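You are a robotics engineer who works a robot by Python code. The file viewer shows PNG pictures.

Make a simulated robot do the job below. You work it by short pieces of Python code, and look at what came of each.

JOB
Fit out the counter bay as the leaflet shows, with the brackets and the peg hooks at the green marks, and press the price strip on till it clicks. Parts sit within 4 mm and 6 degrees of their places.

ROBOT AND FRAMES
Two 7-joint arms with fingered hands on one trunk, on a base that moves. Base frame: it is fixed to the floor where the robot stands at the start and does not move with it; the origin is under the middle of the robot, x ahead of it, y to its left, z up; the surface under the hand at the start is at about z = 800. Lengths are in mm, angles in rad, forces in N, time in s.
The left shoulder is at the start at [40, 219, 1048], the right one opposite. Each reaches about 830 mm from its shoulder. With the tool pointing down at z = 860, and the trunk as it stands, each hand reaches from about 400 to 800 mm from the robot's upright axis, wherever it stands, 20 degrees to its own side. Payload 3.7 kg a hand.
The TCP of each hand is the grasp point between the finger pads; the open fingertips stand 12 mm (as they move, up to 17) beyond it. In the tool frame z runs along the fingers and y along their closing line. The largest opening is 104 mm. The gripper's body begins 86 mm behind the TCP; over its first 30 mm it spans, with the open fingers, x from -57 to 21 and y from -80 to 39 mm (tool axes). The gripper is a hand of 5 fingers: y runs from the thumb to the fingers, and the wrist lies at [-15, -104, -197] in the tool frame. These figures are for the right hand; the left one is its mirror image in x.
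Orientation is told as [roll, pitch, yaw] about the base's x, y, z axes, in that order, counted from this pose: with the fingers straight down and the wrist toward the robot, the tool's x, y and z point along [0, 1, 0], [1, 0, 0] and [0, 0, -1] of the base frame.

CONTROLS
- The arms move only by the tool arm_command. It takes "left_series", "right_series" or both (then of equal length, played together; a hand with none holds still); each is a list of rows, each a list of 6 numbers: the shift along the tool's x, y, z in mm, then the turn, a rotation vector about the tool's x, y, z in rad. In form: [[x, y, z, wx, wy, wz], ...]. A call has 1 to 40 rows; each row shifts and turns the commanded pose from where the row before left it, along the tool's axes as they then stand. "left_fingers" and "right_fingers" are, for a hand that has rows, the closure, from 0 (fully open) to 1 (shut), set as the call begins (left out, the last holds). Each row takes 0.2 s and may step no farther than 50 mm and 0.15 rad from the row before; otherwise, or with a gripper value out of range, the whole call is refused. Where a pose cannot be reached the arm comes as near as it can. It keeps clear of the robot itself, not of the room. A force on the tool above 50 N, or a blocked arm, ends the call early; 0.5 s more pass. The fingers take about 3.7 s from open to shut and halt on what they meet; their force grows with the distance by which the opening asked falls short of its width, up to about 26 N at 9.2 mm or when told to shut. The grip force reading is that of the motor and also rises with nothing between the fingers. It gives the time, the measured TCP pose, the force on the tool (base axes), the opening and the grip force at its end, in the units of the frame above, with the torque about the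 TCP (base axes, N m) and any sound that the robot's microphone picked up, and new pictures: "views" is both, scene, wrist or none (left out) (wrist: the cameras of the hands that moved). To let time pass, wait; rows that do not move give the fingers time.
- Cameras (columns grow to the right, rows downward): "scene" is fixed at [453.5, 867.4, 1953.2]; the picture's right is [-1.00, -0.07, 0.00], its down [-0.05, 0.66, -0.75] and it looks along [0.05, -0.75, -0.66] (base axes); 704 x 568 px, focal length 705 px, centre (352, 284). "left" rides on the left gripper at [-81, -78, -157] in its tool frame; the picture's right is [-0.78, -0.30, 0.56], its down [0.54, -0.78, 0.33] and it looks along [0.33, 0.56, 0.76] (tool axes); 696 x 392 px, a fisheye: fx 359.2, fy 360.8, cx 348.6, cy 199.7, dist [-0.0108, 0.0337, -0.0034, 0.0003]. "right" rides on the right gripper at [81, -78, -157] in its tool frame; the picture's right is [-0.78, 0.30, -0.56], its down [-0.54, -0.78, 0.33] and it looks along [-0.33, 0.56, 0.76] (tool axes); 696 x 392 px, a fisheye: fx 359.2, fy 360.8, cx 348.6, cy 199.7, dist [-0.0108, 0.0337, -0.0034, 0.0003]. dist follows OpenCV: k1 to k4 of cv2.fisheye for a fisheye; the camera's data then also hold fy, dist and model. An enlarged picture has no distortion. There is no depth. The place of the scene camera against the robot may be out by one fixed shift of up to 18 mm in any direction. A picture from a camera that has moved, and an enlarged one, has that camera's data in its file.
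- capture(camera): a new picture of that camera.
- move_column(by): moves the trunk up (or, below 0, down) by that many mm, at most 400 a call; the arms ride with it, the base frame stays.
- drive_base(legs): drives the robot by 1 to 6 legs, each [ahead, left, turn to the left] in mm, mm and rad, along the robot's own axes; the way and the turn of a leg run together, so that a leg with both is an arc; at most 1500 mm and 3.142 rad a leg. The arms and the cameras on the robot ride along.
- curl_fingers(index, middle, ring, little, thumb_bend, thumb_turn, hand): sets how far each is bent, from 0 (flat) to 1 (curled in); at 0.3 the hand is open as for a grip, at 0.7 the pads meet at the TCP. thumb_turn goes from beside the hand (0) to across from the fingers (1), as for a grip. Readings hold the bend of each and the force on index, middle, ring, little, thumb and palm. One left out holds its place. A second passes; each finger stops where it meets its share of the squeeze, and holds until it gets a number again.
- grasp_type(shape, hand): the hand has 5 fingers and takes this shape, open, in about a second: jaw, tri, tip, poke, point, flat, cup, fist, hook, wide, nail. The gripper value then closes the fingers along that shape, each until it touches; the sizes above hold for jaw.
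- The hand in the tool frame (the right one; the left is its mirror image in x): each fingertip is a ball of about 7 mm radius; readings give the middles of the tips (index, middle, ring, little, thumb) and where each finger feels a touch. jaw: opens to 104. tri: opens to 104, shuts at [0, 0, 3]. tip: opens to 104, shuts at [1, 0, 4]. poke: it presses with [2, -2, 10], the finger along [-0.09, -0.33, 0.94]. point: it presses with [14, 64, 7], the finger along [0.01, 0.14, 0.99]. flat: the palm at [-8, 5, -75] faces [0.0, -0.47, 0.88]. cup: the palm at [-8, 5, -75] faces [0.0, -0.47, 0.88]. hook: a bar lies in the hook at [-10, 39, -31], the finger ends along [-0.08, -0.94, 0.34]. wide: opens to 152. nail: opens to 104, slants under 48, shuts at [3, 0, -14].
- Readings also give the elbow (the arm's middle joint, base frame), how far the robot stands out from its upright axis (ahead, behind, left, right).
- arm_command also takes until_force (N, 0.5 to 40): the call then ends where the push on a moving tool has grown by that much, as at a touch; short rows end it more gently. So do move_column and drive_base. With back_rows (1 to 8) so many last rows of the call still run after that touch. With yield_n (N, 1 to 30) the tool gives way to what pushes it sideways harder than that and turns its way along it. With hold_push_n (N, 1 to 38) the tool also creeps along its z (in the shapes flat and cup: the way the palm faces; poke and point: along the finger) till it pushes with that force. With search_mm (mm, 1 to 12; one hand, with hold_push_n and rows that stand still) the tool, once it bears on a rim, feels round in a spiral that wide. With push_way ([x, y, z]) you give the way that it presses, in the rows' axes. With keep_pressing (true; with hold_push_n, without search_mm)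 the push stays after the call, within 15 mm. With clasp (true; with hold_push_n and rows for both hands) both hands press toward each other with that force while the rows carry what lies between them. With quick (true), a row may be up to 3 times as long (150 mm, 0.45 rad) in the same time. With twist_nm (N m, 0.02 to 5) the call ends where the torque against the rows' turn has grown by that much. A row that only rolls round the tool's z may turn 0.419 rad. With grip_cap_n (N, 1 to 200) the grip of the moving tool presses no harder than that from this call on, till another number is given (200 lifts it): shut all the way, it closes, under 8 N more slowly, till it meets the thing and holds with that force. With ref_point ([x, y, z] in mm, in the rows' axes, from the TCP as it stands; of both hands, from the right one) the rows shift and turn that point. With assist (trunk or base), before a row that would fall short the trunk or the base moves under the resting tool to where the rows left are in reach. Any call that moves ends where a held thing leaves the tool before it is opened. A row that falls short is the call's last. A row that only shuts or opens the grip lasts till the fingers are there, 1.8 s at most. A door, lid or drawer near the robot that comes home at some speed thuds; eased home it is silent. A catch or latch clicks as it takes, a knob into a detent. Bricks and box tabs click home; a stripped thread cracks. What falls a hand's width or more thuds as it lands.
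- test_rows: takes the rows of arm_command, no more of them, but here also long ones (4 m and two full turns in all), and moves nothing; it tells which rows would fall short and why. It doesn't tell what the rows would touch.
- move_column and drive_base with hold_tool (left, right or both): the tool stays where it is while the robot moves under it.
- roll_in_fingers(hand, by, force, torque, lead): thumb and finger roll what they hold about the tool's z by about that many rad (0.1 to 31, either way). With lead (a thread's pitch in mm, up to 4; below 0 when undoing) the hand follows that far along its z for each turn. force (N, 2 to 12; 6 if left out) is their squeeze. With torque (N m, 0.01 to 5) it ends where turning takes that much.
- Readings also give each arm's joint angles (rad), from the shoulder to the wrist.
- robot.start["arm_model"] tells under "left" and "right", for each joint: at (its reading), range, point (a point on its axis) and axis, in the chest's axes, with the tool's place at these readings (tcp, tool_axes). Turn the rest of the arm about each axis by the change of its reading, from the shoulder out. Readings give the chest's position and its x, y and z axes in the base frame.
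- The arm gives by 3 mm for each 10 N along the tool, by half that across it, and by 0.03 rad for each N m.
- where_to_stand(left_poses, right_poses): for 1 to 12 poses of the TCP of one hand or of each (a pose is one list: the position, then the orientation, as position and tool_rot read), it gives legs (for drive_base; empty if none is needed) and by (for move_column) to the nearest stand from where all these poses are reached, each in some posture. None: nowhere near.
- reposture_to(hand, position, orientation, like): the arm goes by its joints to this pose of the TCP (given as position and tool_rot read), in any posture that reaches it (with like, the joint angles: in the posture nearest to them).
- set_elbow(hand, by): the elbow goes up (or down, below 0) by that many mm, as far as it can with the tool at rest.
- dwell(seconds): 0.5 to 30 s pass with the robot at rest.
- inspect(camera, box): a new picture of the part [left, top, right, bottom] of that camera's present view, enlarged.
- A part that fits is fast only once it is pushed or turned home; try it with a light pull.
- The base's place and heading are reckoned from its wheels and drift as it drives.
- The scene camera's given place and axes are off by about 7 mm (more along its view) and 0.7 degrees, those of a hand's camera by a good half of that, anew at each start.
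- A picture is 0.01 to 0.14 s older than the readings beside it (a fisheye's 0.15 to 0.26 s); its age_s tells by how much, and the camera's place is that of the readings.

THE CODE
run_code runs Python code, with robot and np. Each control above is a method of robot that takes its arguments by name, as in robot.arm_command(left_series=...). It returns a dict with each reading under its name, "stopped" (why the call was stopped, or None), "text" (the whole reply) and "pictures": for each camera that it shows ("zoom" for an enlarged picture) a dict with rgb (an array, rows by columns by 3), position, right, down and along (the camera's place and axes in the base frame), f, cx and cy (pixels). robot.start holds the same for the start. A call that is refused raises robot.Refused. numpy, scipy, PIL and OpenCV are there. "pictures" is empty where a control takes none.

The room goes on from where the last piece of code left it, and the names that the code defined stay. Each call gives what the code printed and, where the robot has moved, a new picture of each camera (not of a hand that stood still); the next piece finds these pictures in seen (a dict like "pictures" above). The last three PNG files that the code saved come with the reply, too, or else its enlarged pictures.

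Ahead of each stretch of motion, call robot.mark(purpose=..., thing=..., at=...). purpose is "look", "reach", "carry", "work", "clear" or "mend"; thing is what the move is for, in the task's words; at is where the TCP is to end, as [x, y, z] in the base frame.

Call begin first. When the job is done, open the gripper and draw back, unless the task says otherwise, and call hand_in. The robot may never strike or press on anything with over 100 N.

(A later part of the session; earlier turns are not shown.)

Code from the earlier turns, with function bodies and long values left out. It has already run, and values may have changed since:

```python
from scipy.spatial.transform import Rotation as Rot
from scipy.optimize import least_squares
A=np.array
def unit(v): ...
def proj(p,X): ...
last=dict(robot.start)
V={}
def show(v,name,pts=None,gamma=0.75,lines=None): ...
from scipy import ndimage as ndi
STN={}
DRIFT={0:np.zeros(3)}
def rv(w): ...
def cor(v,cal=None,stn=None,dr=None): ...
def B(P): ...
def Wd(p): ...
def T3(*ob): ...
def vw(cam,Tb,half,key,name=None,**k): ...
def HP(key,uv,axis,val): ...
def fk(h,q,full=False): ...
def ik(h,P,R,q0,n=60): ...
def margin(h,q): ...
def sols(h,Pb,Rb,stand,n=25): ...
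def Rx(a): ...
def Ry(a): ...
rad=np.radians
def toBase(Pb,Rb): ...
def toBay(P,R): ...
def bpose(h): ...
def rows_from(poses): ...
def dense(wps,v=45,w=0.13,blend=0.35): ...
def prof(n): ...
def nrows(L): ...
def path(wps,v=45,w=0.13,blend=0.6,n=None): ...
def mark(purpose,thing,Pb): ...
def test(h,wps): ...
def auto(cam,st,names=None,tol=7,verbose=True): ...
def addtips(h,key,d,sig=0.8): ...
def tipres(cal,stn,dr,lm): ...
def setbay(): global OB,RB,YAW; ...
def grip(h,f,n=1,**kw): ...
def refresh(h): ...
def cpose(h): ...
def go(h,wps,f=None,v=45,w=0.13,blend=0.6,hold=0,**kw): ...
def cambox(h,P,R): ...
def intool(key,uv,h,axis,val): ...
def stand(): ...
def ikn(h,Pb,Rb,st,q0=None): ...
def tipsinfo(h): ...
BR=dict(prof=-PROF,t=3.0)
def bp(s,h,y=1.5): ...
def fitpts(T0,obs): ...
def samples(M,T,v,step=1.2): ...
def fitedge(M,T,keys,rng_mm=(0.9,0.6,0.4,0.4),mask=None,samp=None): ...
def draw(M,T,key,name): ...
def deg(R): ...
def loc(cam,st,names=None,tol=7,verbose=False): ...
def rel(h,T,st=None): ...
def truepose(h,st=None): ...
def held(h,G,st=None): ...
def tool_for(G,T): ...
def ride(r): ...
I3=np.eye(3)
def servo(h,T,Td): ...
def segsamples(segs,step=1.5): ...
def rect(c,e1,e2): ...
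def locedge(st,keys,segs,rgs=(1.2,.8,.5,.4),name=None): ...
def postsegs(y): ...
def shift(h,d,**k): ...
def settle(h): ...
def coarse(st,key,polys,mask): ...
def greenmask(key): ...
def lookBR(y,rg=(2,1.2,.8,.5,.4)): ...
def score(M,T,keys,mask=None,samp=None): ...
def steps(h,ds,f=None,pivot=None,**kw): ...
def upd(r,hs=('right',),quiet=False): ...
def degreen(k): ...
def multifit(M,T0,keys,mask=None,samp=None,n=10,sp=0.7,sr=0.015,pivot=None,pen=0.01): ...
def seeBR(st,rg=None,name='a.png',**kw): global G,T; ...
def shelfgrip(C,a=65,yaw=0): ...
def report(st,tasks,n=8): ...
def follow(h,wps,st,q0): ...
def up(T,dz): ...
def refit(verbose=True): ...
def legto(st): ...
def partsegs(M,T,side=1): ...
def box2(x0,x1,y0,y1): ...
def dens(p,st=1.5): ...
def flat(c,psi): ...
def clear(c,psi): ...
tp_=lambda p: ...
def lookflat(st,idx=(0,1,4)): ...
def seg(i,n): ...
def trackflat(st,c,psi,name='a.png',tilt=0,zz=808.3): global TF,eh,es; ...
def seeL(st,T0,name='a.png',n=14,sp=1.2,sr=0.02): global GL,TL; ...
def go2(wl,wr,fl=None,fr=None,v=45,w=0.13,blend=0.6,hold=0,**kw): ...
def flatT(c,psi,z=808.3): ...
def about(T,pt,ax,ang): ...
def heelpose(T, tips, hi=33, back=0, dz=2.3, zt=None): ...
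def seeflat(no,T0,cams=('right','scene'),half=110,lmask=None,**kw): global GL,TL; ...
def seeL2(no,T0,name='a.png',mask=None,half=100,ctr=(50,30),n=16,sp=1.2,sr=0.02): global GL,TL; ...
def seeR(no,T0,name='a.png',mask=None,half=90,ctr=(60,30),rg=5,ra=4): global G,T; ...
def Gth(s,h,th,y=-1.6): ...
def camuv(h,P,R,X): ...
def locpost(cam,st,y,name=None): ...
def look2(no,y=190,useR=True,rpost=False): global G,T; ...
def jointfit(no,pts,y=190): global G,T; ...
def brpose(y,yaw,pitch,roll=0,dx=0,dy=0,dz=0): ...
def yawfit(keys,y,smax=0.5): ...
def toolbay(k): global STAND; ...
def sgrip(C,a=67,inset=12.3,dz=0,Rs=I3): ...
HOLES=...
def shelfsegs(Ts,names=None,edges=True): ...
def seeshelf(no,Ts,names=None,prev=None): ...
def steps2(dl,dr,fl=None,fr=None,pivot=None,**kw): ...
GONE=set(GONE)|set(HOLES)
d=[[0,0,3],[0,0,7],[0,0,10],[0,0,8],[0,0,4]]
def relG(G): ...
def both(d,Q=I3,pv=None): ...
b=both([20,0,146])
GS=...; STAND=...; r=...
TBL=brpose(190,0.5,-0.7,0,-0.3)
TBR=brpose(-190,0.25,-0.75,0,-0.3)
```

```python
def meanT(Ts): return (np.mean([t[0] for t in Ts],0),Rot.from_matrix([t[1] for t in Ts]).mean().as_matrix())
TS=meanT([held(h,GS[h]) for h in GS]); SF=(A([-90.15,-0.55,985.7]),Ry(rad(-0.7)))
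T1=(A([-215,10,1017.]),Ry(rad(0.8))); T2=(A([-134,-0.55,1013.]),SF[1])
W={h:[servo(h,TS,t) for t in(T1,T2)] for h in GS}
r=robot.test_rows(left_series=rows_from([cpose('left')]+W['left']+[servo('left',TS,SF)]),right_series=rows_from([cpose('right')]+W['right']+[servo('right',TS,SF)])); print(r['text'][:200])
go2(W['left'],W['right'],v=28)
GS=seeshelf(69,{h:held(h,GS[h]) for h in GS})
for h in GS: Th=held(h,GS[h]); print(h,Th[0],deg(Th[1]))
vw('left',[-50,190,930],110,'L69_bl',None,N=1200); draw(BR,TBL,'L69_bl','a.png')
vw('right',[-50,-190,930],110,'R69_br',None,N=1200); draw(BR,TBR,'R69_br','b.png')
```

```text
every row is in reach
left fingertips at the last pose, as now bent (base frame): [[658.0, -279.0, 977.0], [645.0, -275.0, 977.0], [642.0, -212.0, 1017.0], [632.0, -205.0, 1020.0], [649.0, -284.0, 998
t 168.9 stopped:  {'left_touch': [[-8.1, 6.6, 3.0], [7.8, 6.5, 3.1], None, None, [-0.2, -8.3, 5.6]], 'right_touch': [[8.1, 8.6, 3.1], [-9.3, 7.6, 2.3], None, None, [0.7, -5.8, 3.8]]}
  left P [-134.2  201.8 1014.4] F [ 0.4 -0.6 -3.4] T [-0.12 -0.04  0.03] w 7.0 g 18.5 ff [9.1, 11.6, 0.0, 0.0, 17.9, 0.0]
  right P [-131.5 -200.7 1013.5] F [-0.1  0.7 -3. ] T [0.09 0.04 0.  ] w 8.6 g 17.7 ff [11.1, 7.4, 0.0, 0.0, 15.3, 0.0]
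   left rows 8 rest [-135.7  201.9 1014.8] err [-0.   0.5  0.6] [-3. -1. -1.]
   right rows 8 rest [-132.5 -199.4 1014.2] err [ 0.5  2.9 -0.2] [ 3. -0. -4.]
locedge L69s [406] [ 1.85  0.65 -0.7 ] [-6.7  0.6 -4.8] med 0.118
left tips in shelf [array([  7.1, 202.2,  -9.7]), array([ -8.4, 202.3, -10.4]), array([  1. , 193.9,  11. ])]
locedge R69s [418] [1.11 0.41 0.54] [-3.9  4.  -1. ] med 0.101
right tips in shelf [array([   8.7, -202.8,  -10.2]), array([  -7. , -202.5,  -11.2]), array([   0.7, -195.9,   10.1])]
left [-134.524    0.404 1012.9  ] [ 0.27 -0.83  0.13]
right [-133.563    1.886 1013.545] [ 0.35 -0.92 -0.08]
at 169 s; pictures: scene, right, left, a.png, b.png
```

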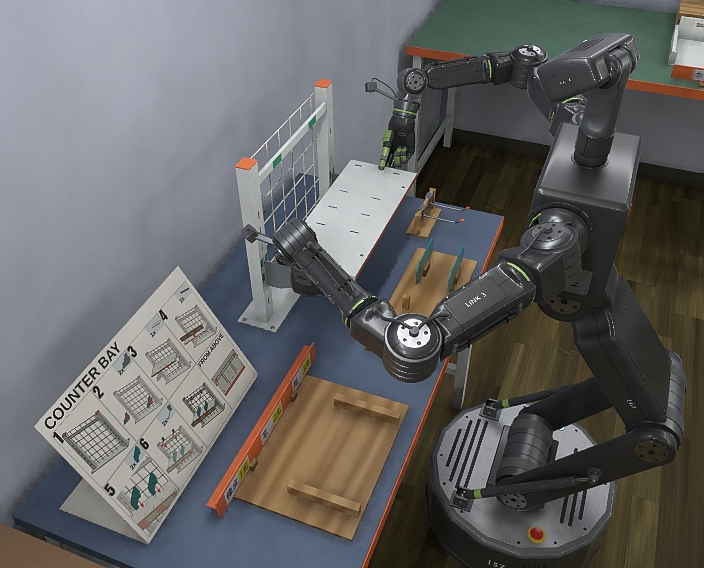

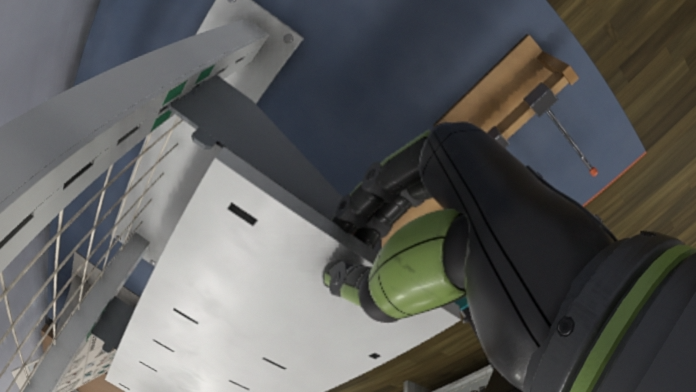

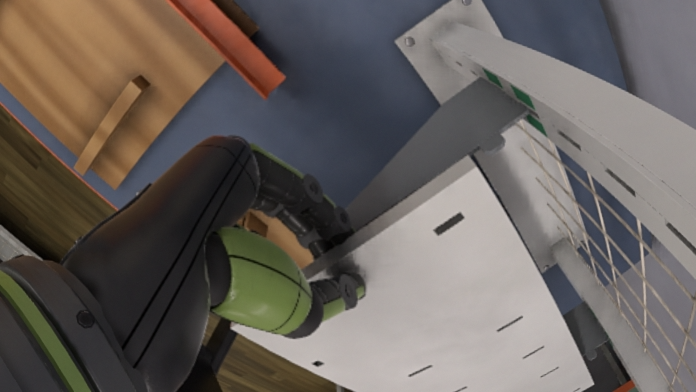

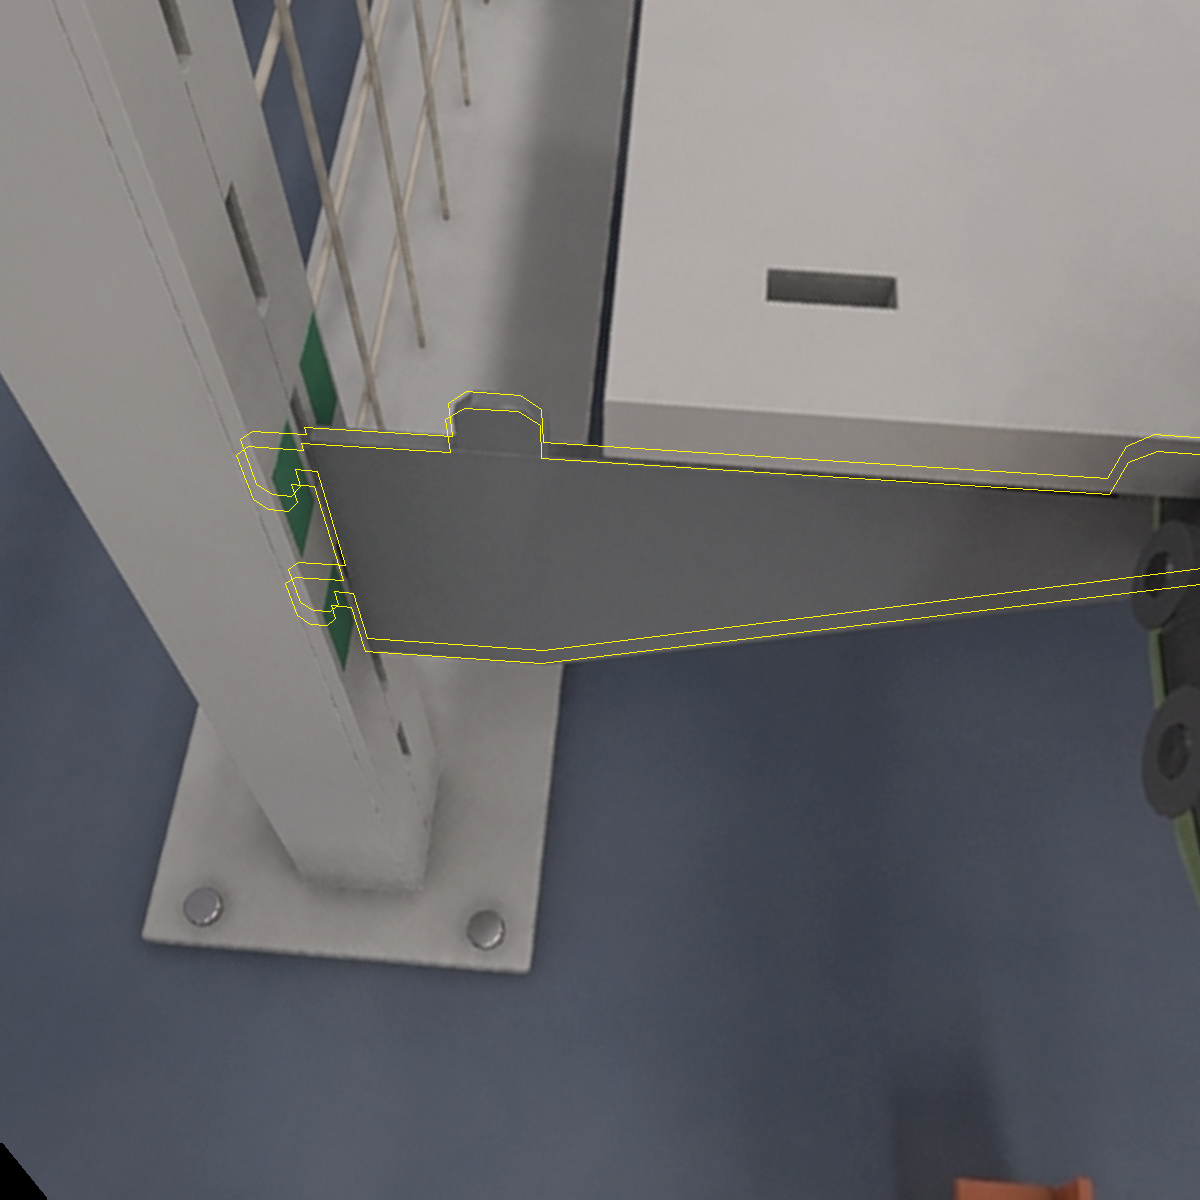

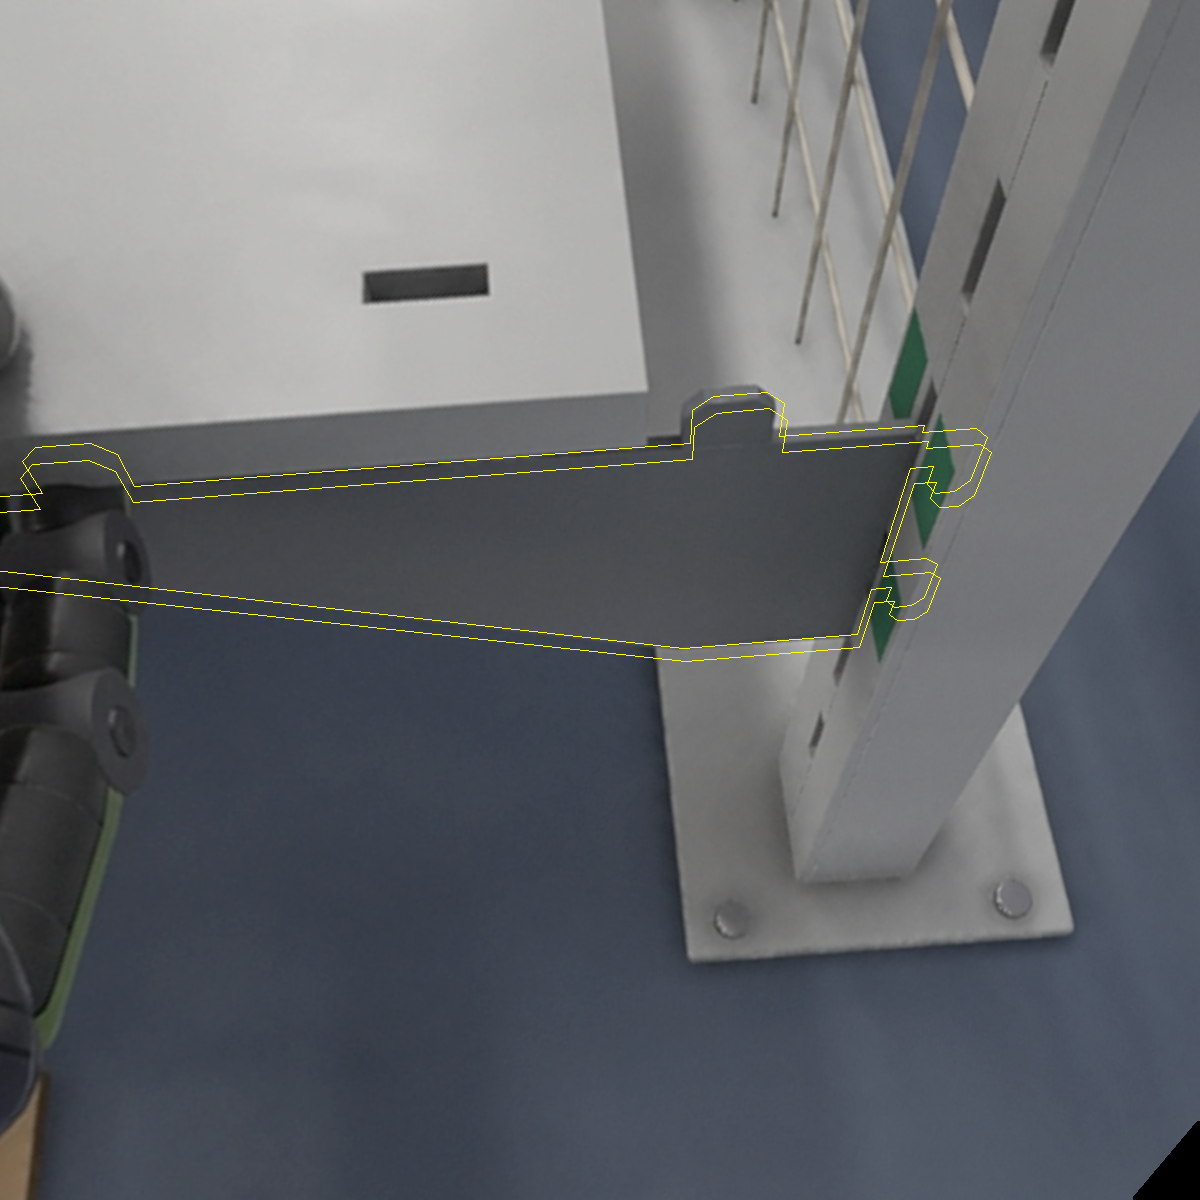

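```python
def baysegs(y,Tb):
    sg=np.sign(y); s=[]
    for z in(980,940): s+=rect([0,y+sg*10.25,z],[0,10.5,0],[0,0,22])
    for z in(1020,1060): s+=rect([0.3,y,z],[0,4.2,0],[0,0,22])
    return s
def locbay(no,again=False):
    out={}
    for h,c,y,nm in(('left','L',190,'a.png'),('right','R',-190,'b.png')):
        st=c+str(no); k=st+'_post'; vw(h,[-10,y,990],70,k,None,N=1100); STN[st]=np.zeros(6); sg=baysegs(y,None)
        coarse(st,k,[A([s[0] for s in sg[i:i+4]]) for i in(0,4)],greenmask(k)); locedge(st,[k],sg,name=nm)
        Th=held(h,GS[h],st); print(h,'shelf',Th[0],deg(Th[1]),'own end hole',Th[0]+Th[1]@[59.8,y,-6]); out[h]=Th
    return out
TSs=locbay(69)
for k,y in(('L69_bl',190),('R69_br',-190)):
    degreen(k); mk={k:lambda S:((S[:,0]<-2)&(S[:,0]>-45))|((S[:,0]<-2)&(S[:,0]>-125)&(S[:,2]<-20))}
    print(k,sorted(((round(float(score(BR,brpose(y,a,-0.7,ro,-0.3,dy),[k],mk)),3),a,ro,round(dy,1)) for a in np.arange(-1.5,1.51,0.125).tolist() for ro in(-1,-.5,0,.5,1) for dy in(-.6,-.3,0,.3,.6)),reverse=True)[:3])
```

```text
locedge L69 [140] [ 0.8   0.31 -0.55] [-0.5  1.   1.1] med 0.052
left shelf [-133.514    0.567 1012.578] [ 0.24 -0.77  0.19] own end hole [ -74.285  190.789 1008.176]
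locedge R69 [142] [ 1.4  -1.16 -0.07] [-0.5  1.3 -0.8] med 0.05
right shelf [-132.076    0.725 1013.421] [ 0.32 -0.85 -0.13] own end hole [ -72.619 -189.377 1007.24 ]
L69_bl [(0.61, -0.125, 0, 0), (0.606, 0.125, 0.5, 0), (0.606, 0.0, 0, 0)]
R69_br [(0.632, -0.375, 0.5, 0.3), (0.632, -0.5, 0.5, 0.3), (0.63, -0.25, 1, 0.3)]
at 169 s; pictures: a.png, b.png
```

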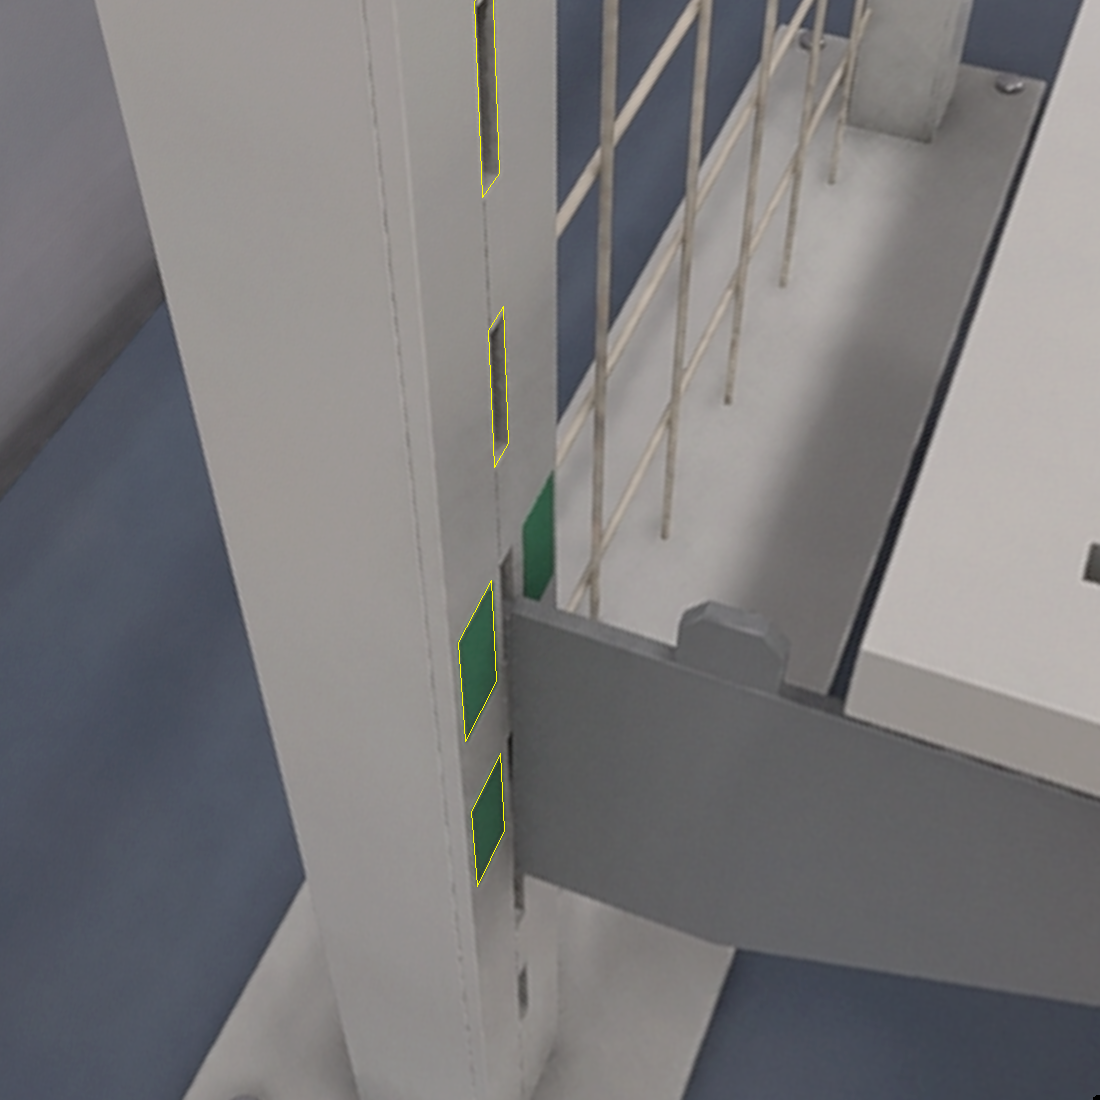

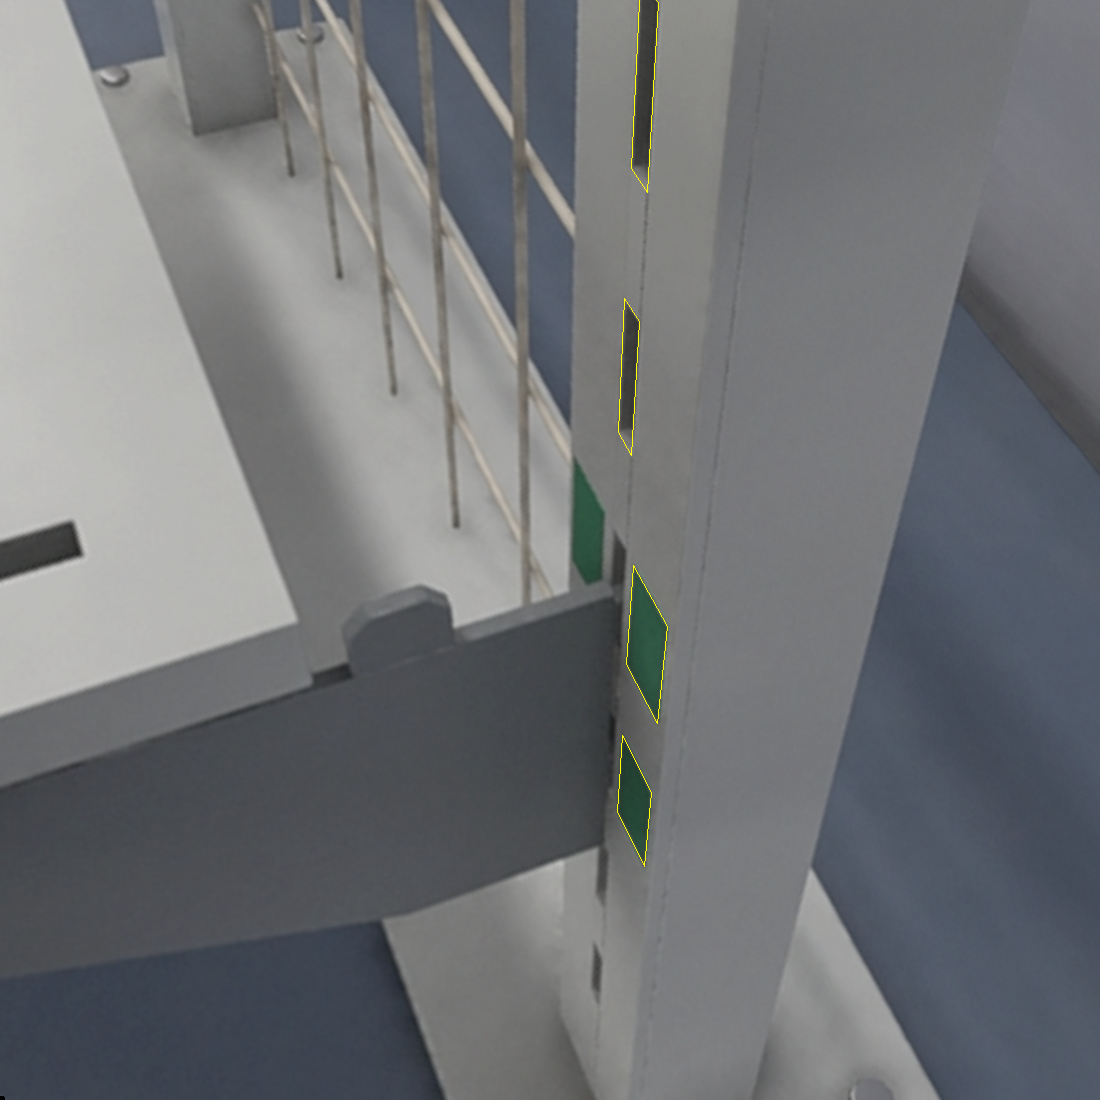

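```python
fr=[0.12,0.25,0.27,0.22,0.11,0.03]; fz=[0,0,0.05,0.3,0.45,0.2]
steps2([[43.9*a,-0.6*a,-13.2*b] for a,b in zip(fr,fz)],[[42.2*a,-0.6*a,-12.2*b] for a,b in zip(fr,fz)],until_force=6)
GS=seeshelf(70,{h:held(h,GS[h]) for h in GS})
# extra segments: post side edges, bracket lower edges, base plate, taken from the previous station
def segs_from(k,items): return [(HP(k,a,ax,v),HP(k,b,ax,v)) for a,b,ax,v in items]
for h,c,y,nm in(('left','L',190,'a.png'),('right','R',-190,'b.png')):
    STN[c+'70']=STN[c+'69'].copy(); Th=held(h,GS[h],c+'70'); print(h,Th[0],deg(Th[1]),Th[0]+Th[1]@[59.8,y,-6])
    vw(h,[-25,y,960],80,c+'70_post',None,N=1100); show(cor(V[c+'70_post']),nm,lines=[Wd(A(s_)) for s_ in baysegs(y,None)])
```

```text
t 172.0 stopped:  {'left_touch': [[-9.7, 6.2, 3.3], [10.1, 6.5, 2.7], None, None, [-1.0, -8.9, 4.6]], 'right_touch': [[7.3, 7.5, 3.6], [-8.3, 7.3, 1.2], None, None, [-0.3, -6.2, 4.4]]}
  left P [ -92.6  202.3 1000.9] F [ 0.4  1.2 -2.9] T [-0.13 -0.01  0.02] w 6.7 g 18.1 ff [8.4, 11.5, 0.0, 0.0, 17.1, 0.0]
  right P [ -90.7 -201.4 1004.7] F [ 0.4 -1.1 -3. ] T [0.06 0.04 0.  ] w 8.6 g 18.4 ff [10.3, 7.9, 0.0, 0.0, 15.0, 0.0]
locedge L70s [401] [ 2.82 -0.99 -0.41] [ 9.7 22.5  4.2] med 0.113
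left tips in shelf [array([  8.9, 202. , -10.9]), array([-11.3, 202. ,  -9.7]), array([  1.5, 193.8,  11.1])]
locedge R70s [417] [ 3.48 -1.17 -2.45] [ 8.  22.6 -0.4] med 0.116
right tips in shelf [array([   8.9, -202.7,  -10.2]), array([  -6.8, -202.4,  -10.9]), array([  -0.6, -195.4,    9.6])]
left [ -92.793   -1.355 1000.436] [-0.33 -2.01 -0.05] [-32.627 188.559 995.451]
right [ -92.07    -0.88  1000.781] [-0.22 -2.02 -0.13] [ -32.525 -191.028  997.631]
at 172 s; pictures: scene, right, left, a.png, b.png
```

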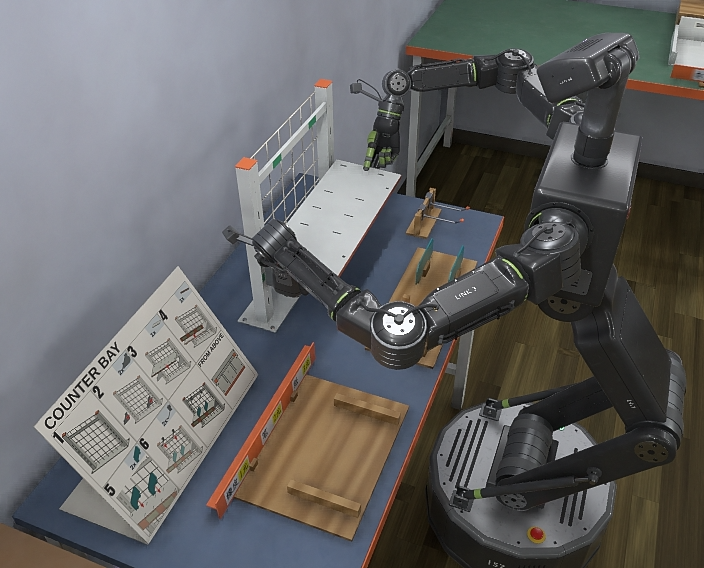

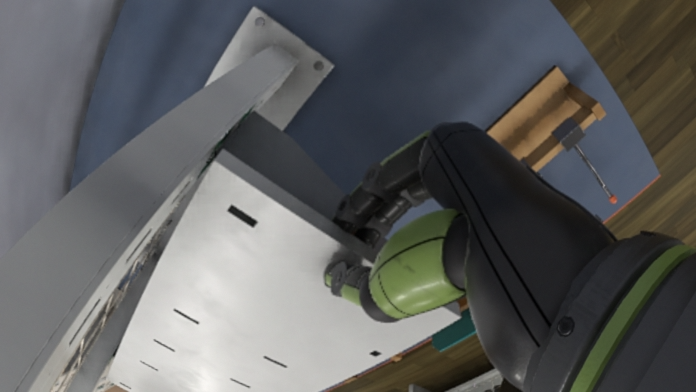

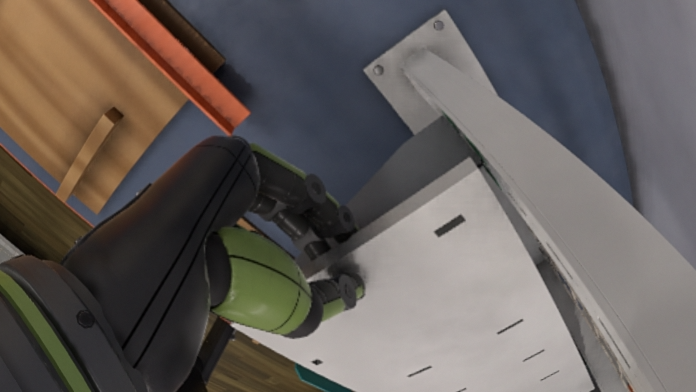

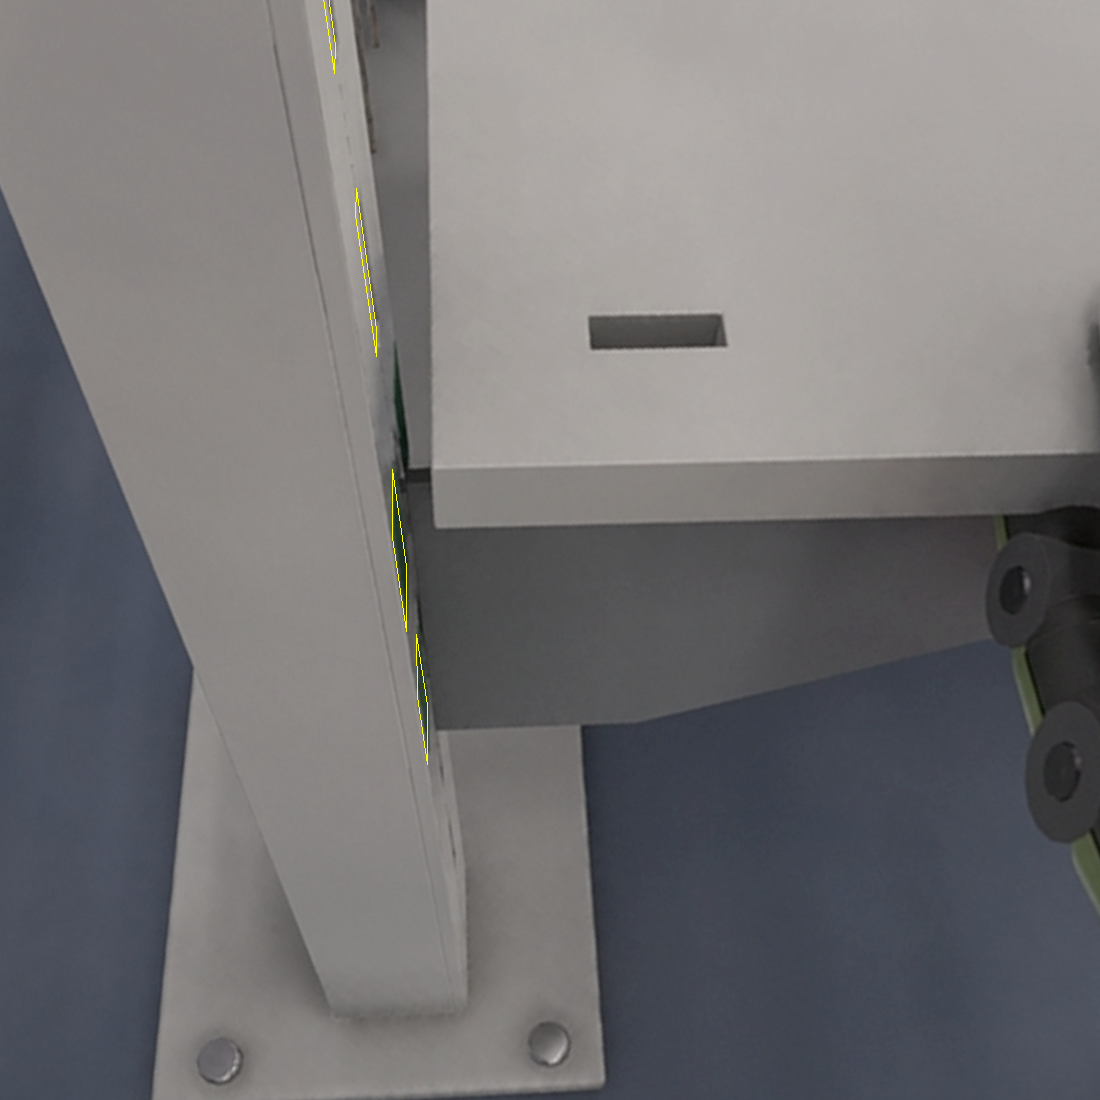

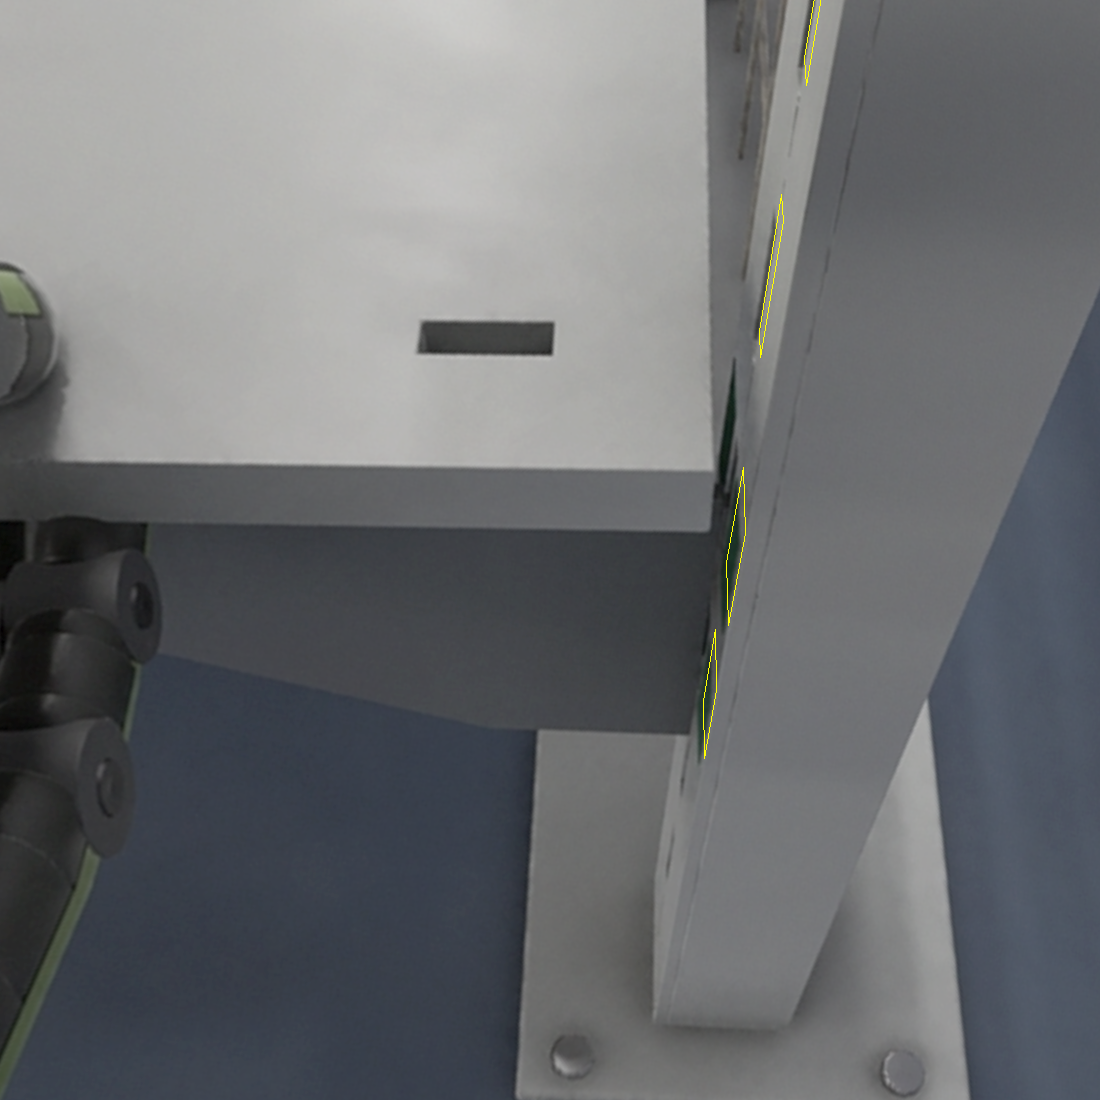

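```python
def snap(k,a,b,rg=5):
    a=A(a,float);b=A(b,float); d=unit(b-a); n=A([-d[1],d[0]]); t=np.linspace(0.08,0.92,40); u=a+t[:,None]*(b-a); ts=np.arange(-rg,rg+.01,.25)
    g=ndi.gaussian_filter(np.sqrt(V[k]['rgb'].astype(float)),(1.2,1.2,0)); pp=u[:,None]+ts[None,:,None]*n-.5
    m=np.sqrt(sum(np.gradient(ndi.gaussian_filter1d(ndi.map_coordinates(g[...,c],[pp[...,1],pp[...,0]],order=1),2,axis=1,mode='nearest'),.25,axis=1)**2 for c in range(3)))
    o=ts[m.argmax(1)]; s=least_squares(lambda x:x[0]+x[1]*t-o,[0,0],loss='cauchy',f_scale=.5).x
    return [a+tt*(b-a)+(s[0]+s[1]*tt)*n for tt in(0.05,0.95)]
def snapseg(k,a,b,ax,val): return tuple(HP(k,u,ax,val) for u in snap(k,a,b))
XS={'left':[snapseg('L69_bl',*s) for s in[((2,383),(198,707),'y',207.5),((198,709),(143,935),'z',804.7),((145,938),(528,971),'z',804.7),((531,968),(562,665),'z',804.7),((368,652),(543,664),'y',191.5),((548,664),(1130,596),'y',191.5)]],
    'right':[snapseg('R69_br',*s) for s in[((1198,428),(1022,700),'y',-207.5),((1022,705),(1074,928),'z',804.7),((692,962),(1072,934),'z',804.7),((688,958),(655,650),'z',804.7),((680,648),(852,635),'y',-191.5),((670,648),(155,590),'y',-191.5)]]}
def locbay2(no,prev):
    out={}
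    for h,c,y,nm in(('left','L',190,'a.png'),('right','R',-190,'b.png')):
        st=c+str(no); k=st+'_post'; STN[st]=STN[c+str(prev)].copy(); vw(h,[-25,y,950],85,k,None,N=1200); sg=baysegs(y,None)+XS[h]
        # coarse search over the camera shift
        S=segsamples(sg); g=ndi.gaussian_filter(np.sqrt(V[k]['rgb'].astype(np.float32)),(2,2,0)); gm=np.sqrt(np.minimum(np.sqrt((np.gradient(g,axis=0)**2+np.gradient(g,axis=1)**2).sum(2)),.4))
        v=cor(V[k]); X=Wd(S[:,:3]); best=max((ndi.map_coordinates(gm,(proj(v,X-v['right']*a-v['down']*b)-.5)[:,::-1].T,order=1).mean(),a,b) for a in np.arange(-5,5,.3) for b in np.arange(-5,5,.3))
        STN[st][:3]+=v['right']*best[1]+v['down']*best[2]
        locedge(st,[k],sg,(0.9,.7,.5,.4),name=nm)
        Th=held(h,GS[h],st); print(h,'shelf',Th[0],deg(Th[1]),'holes',Th[0]+Th[1]@[59.8,y,-6],Th[0]+Th[1]@[-40.1,y,-6]); out[h]=Th
    return out
TSs=locbay2(70,69)
```

```text
locedge L70 [259] [ 0.49  2.33 -0.33] [-1.1  0.   2.3] med 0.054
left shelf [ -92.599    0.479 1000.791] [-0.37 -2.07  0.02] holes [-32.659 190.463 995.739] [-132.494  190.42   992.137]
locedge R70 [274] [ 1.62 -1.55  1.06] [ 3.8 -0.  -3. ] med 0.05
right shelf [ -90.981   -0.512 1003.175] [ 0.02 -2.1  -0.25] holes [ -31.843 -190.774  999.285] [-131.675 -190.331  995.631]
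at 172 s; pictures: a.png, b.png
```

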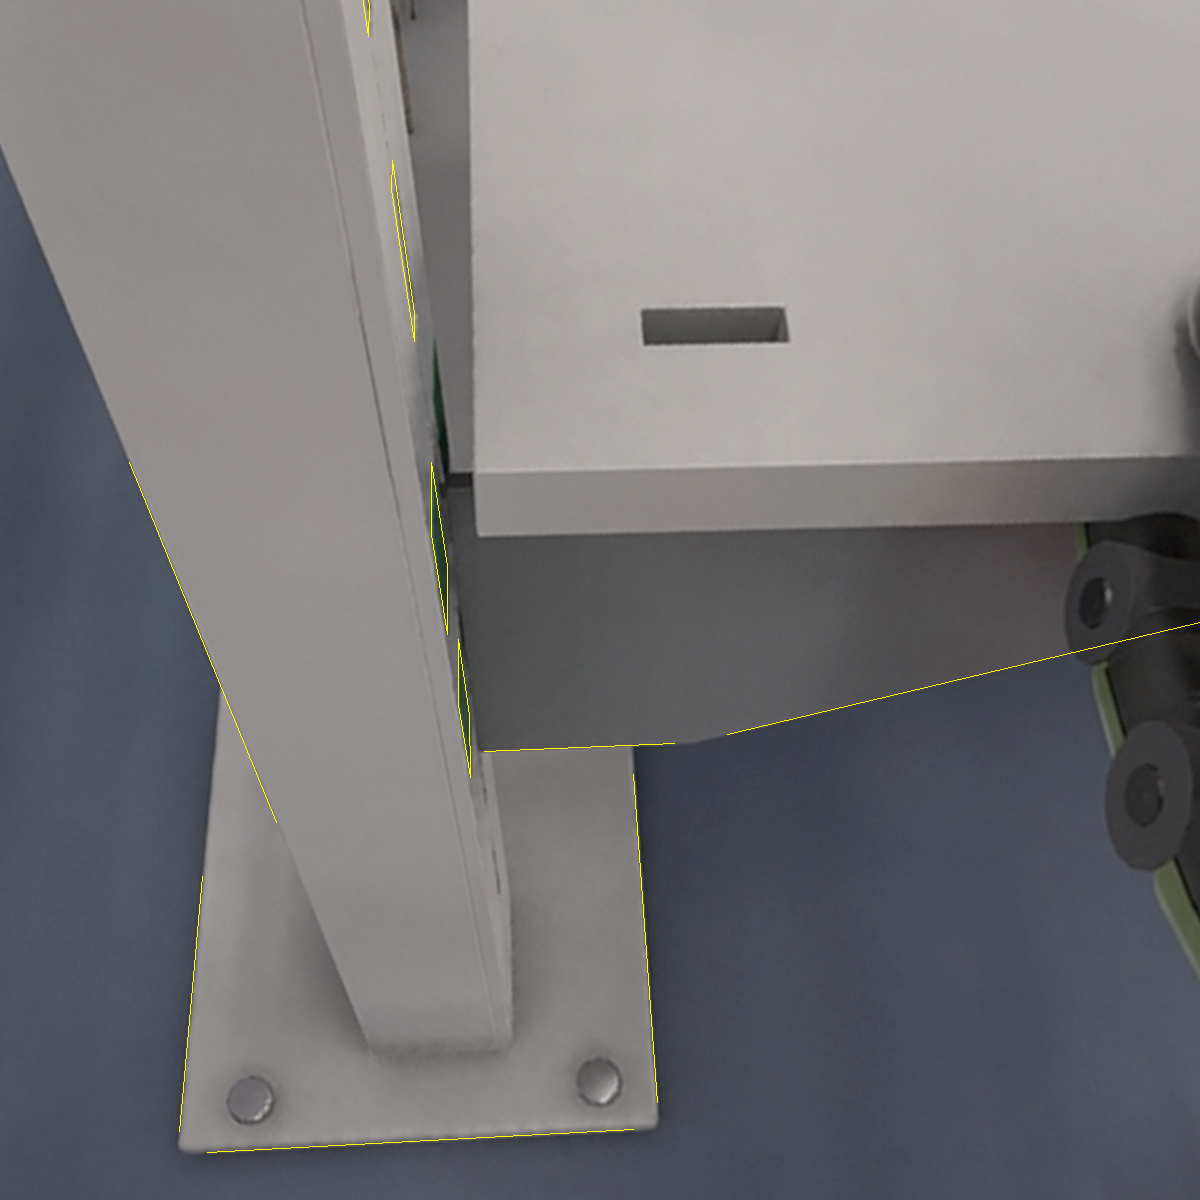

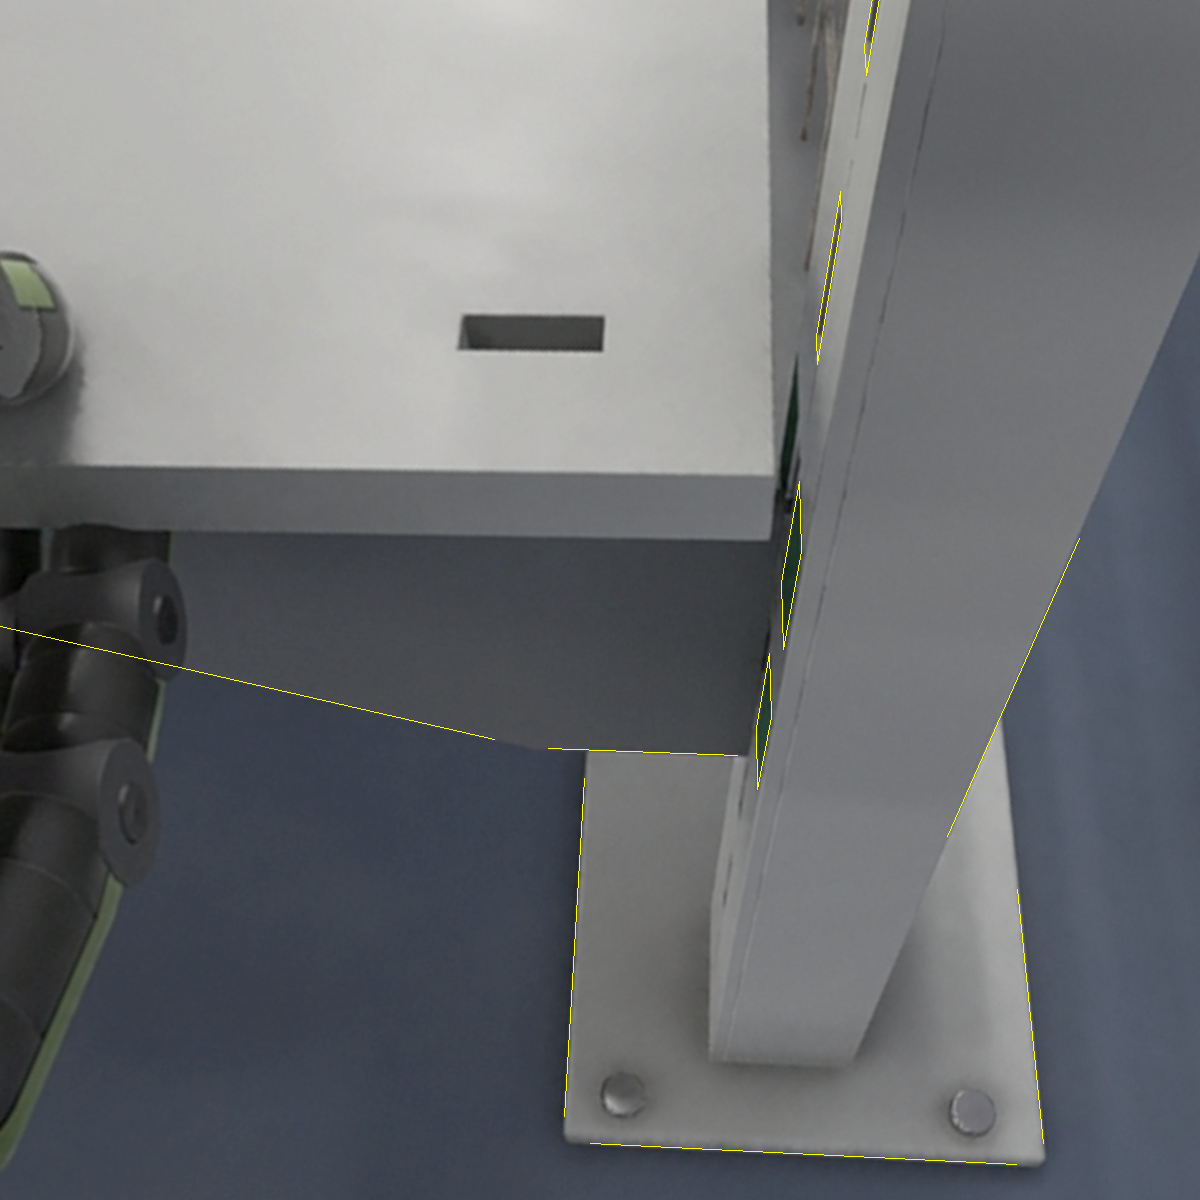

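```python
dl=[[2.2,0.1,0,0,0.9,0],[0,0,-1.5],[0,0,-2],[0,0,-2.5],[0,0,-3],[0,0,-3],[0,0,-2],[0,0,-1.5]]
dr=[[1.4,0.1,-1.7,0,0.9,0],[0,0,-2.8],[0,0,-2],[0,0,-2.5],[0,0,-3],[0,0,-3],[0,0,-2],[0,0,-1.5]]
steps2(dl,dr,until_force=3.5)
GS=seeshelf(71,{h:held(h,GS[h]) for h in GS}); TSs=locbay2(71,70)
vw('scene',[-90,0,990],230,'S71_sh','c.png',N=1200,tiles=2);
```

```text
t 174.3 stopped: stopped in row 8 (right hand): the force on the tool changed by as much as was asked; the commanded pose now l {'left_touch': [[-9.9, 6.2, 2.5], [10.0, 5.7, 2.1], None, None, [0.3, -8.2, 4.2]], 'right_touch': [[6.7, 8.1, 3.0], [-9.5, 8.0, 1.0], None, None, [-1.3, -6.0, 4.7]]}
  left P [-89.3 201.9 986.4] F [ 0.   0.9 -3.3] T [-0.09  0.    0.  ] w 7.8 g 17.7 ff [10.1, 11.3, 0.1, 0.0, 18.5, 0.1]
  right P [ -88.7 -201.4  988.8] F [ 0.4 -0.1 -1.9] T [ 0.07  0.08 -0.01] w 8.6 g 18.6 ff [10.4, 7.8, 0.1, 0.1, 16.2, 0.0]
locedge L71s [399] [-1.3   0.71 -0.07] [ -5.1 -11.    2.1] med 0.102
left tips in shelf [array([  8.9, 201.9, -10.7]), array([-11.6, 201.3,  -9.8]), array([ -0.7, 194.3,  10.4])]
locedge R71s [411] [-1.86  0.93  1.45] [ -5.8 -13.8   2.1] med 0.147
right tips in shelf [array([   8.8, -202.8,  -10.4]), array([  -6.8, -202.5,  -11.2]), array([  -0.9, -195.4,    9.3])]
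locedge L71 [243] [-1.87  2.17 -0.72] [-4.2 -0.6  4.2] med 0.042
left shelf [-90.944   1.605 986.946] [-0.25 -0.7  -0.02] holes [-31.002 191.558 980.849] [-130.895  191.591  979.636]
locedge R71 [260] [ 0.19 -1.59  1.75] [ 3.9  1.4 -3.2] med 0.074
right shelf [-88.635   0.337 988.808] [ 0.28 -0.6  -0.37] holes [ -29.986 -190.012  982.509] [-129.878 -189.371  981.459]
at 174 s; pictures: scene, right, left, a.png, b.png, c.png
```

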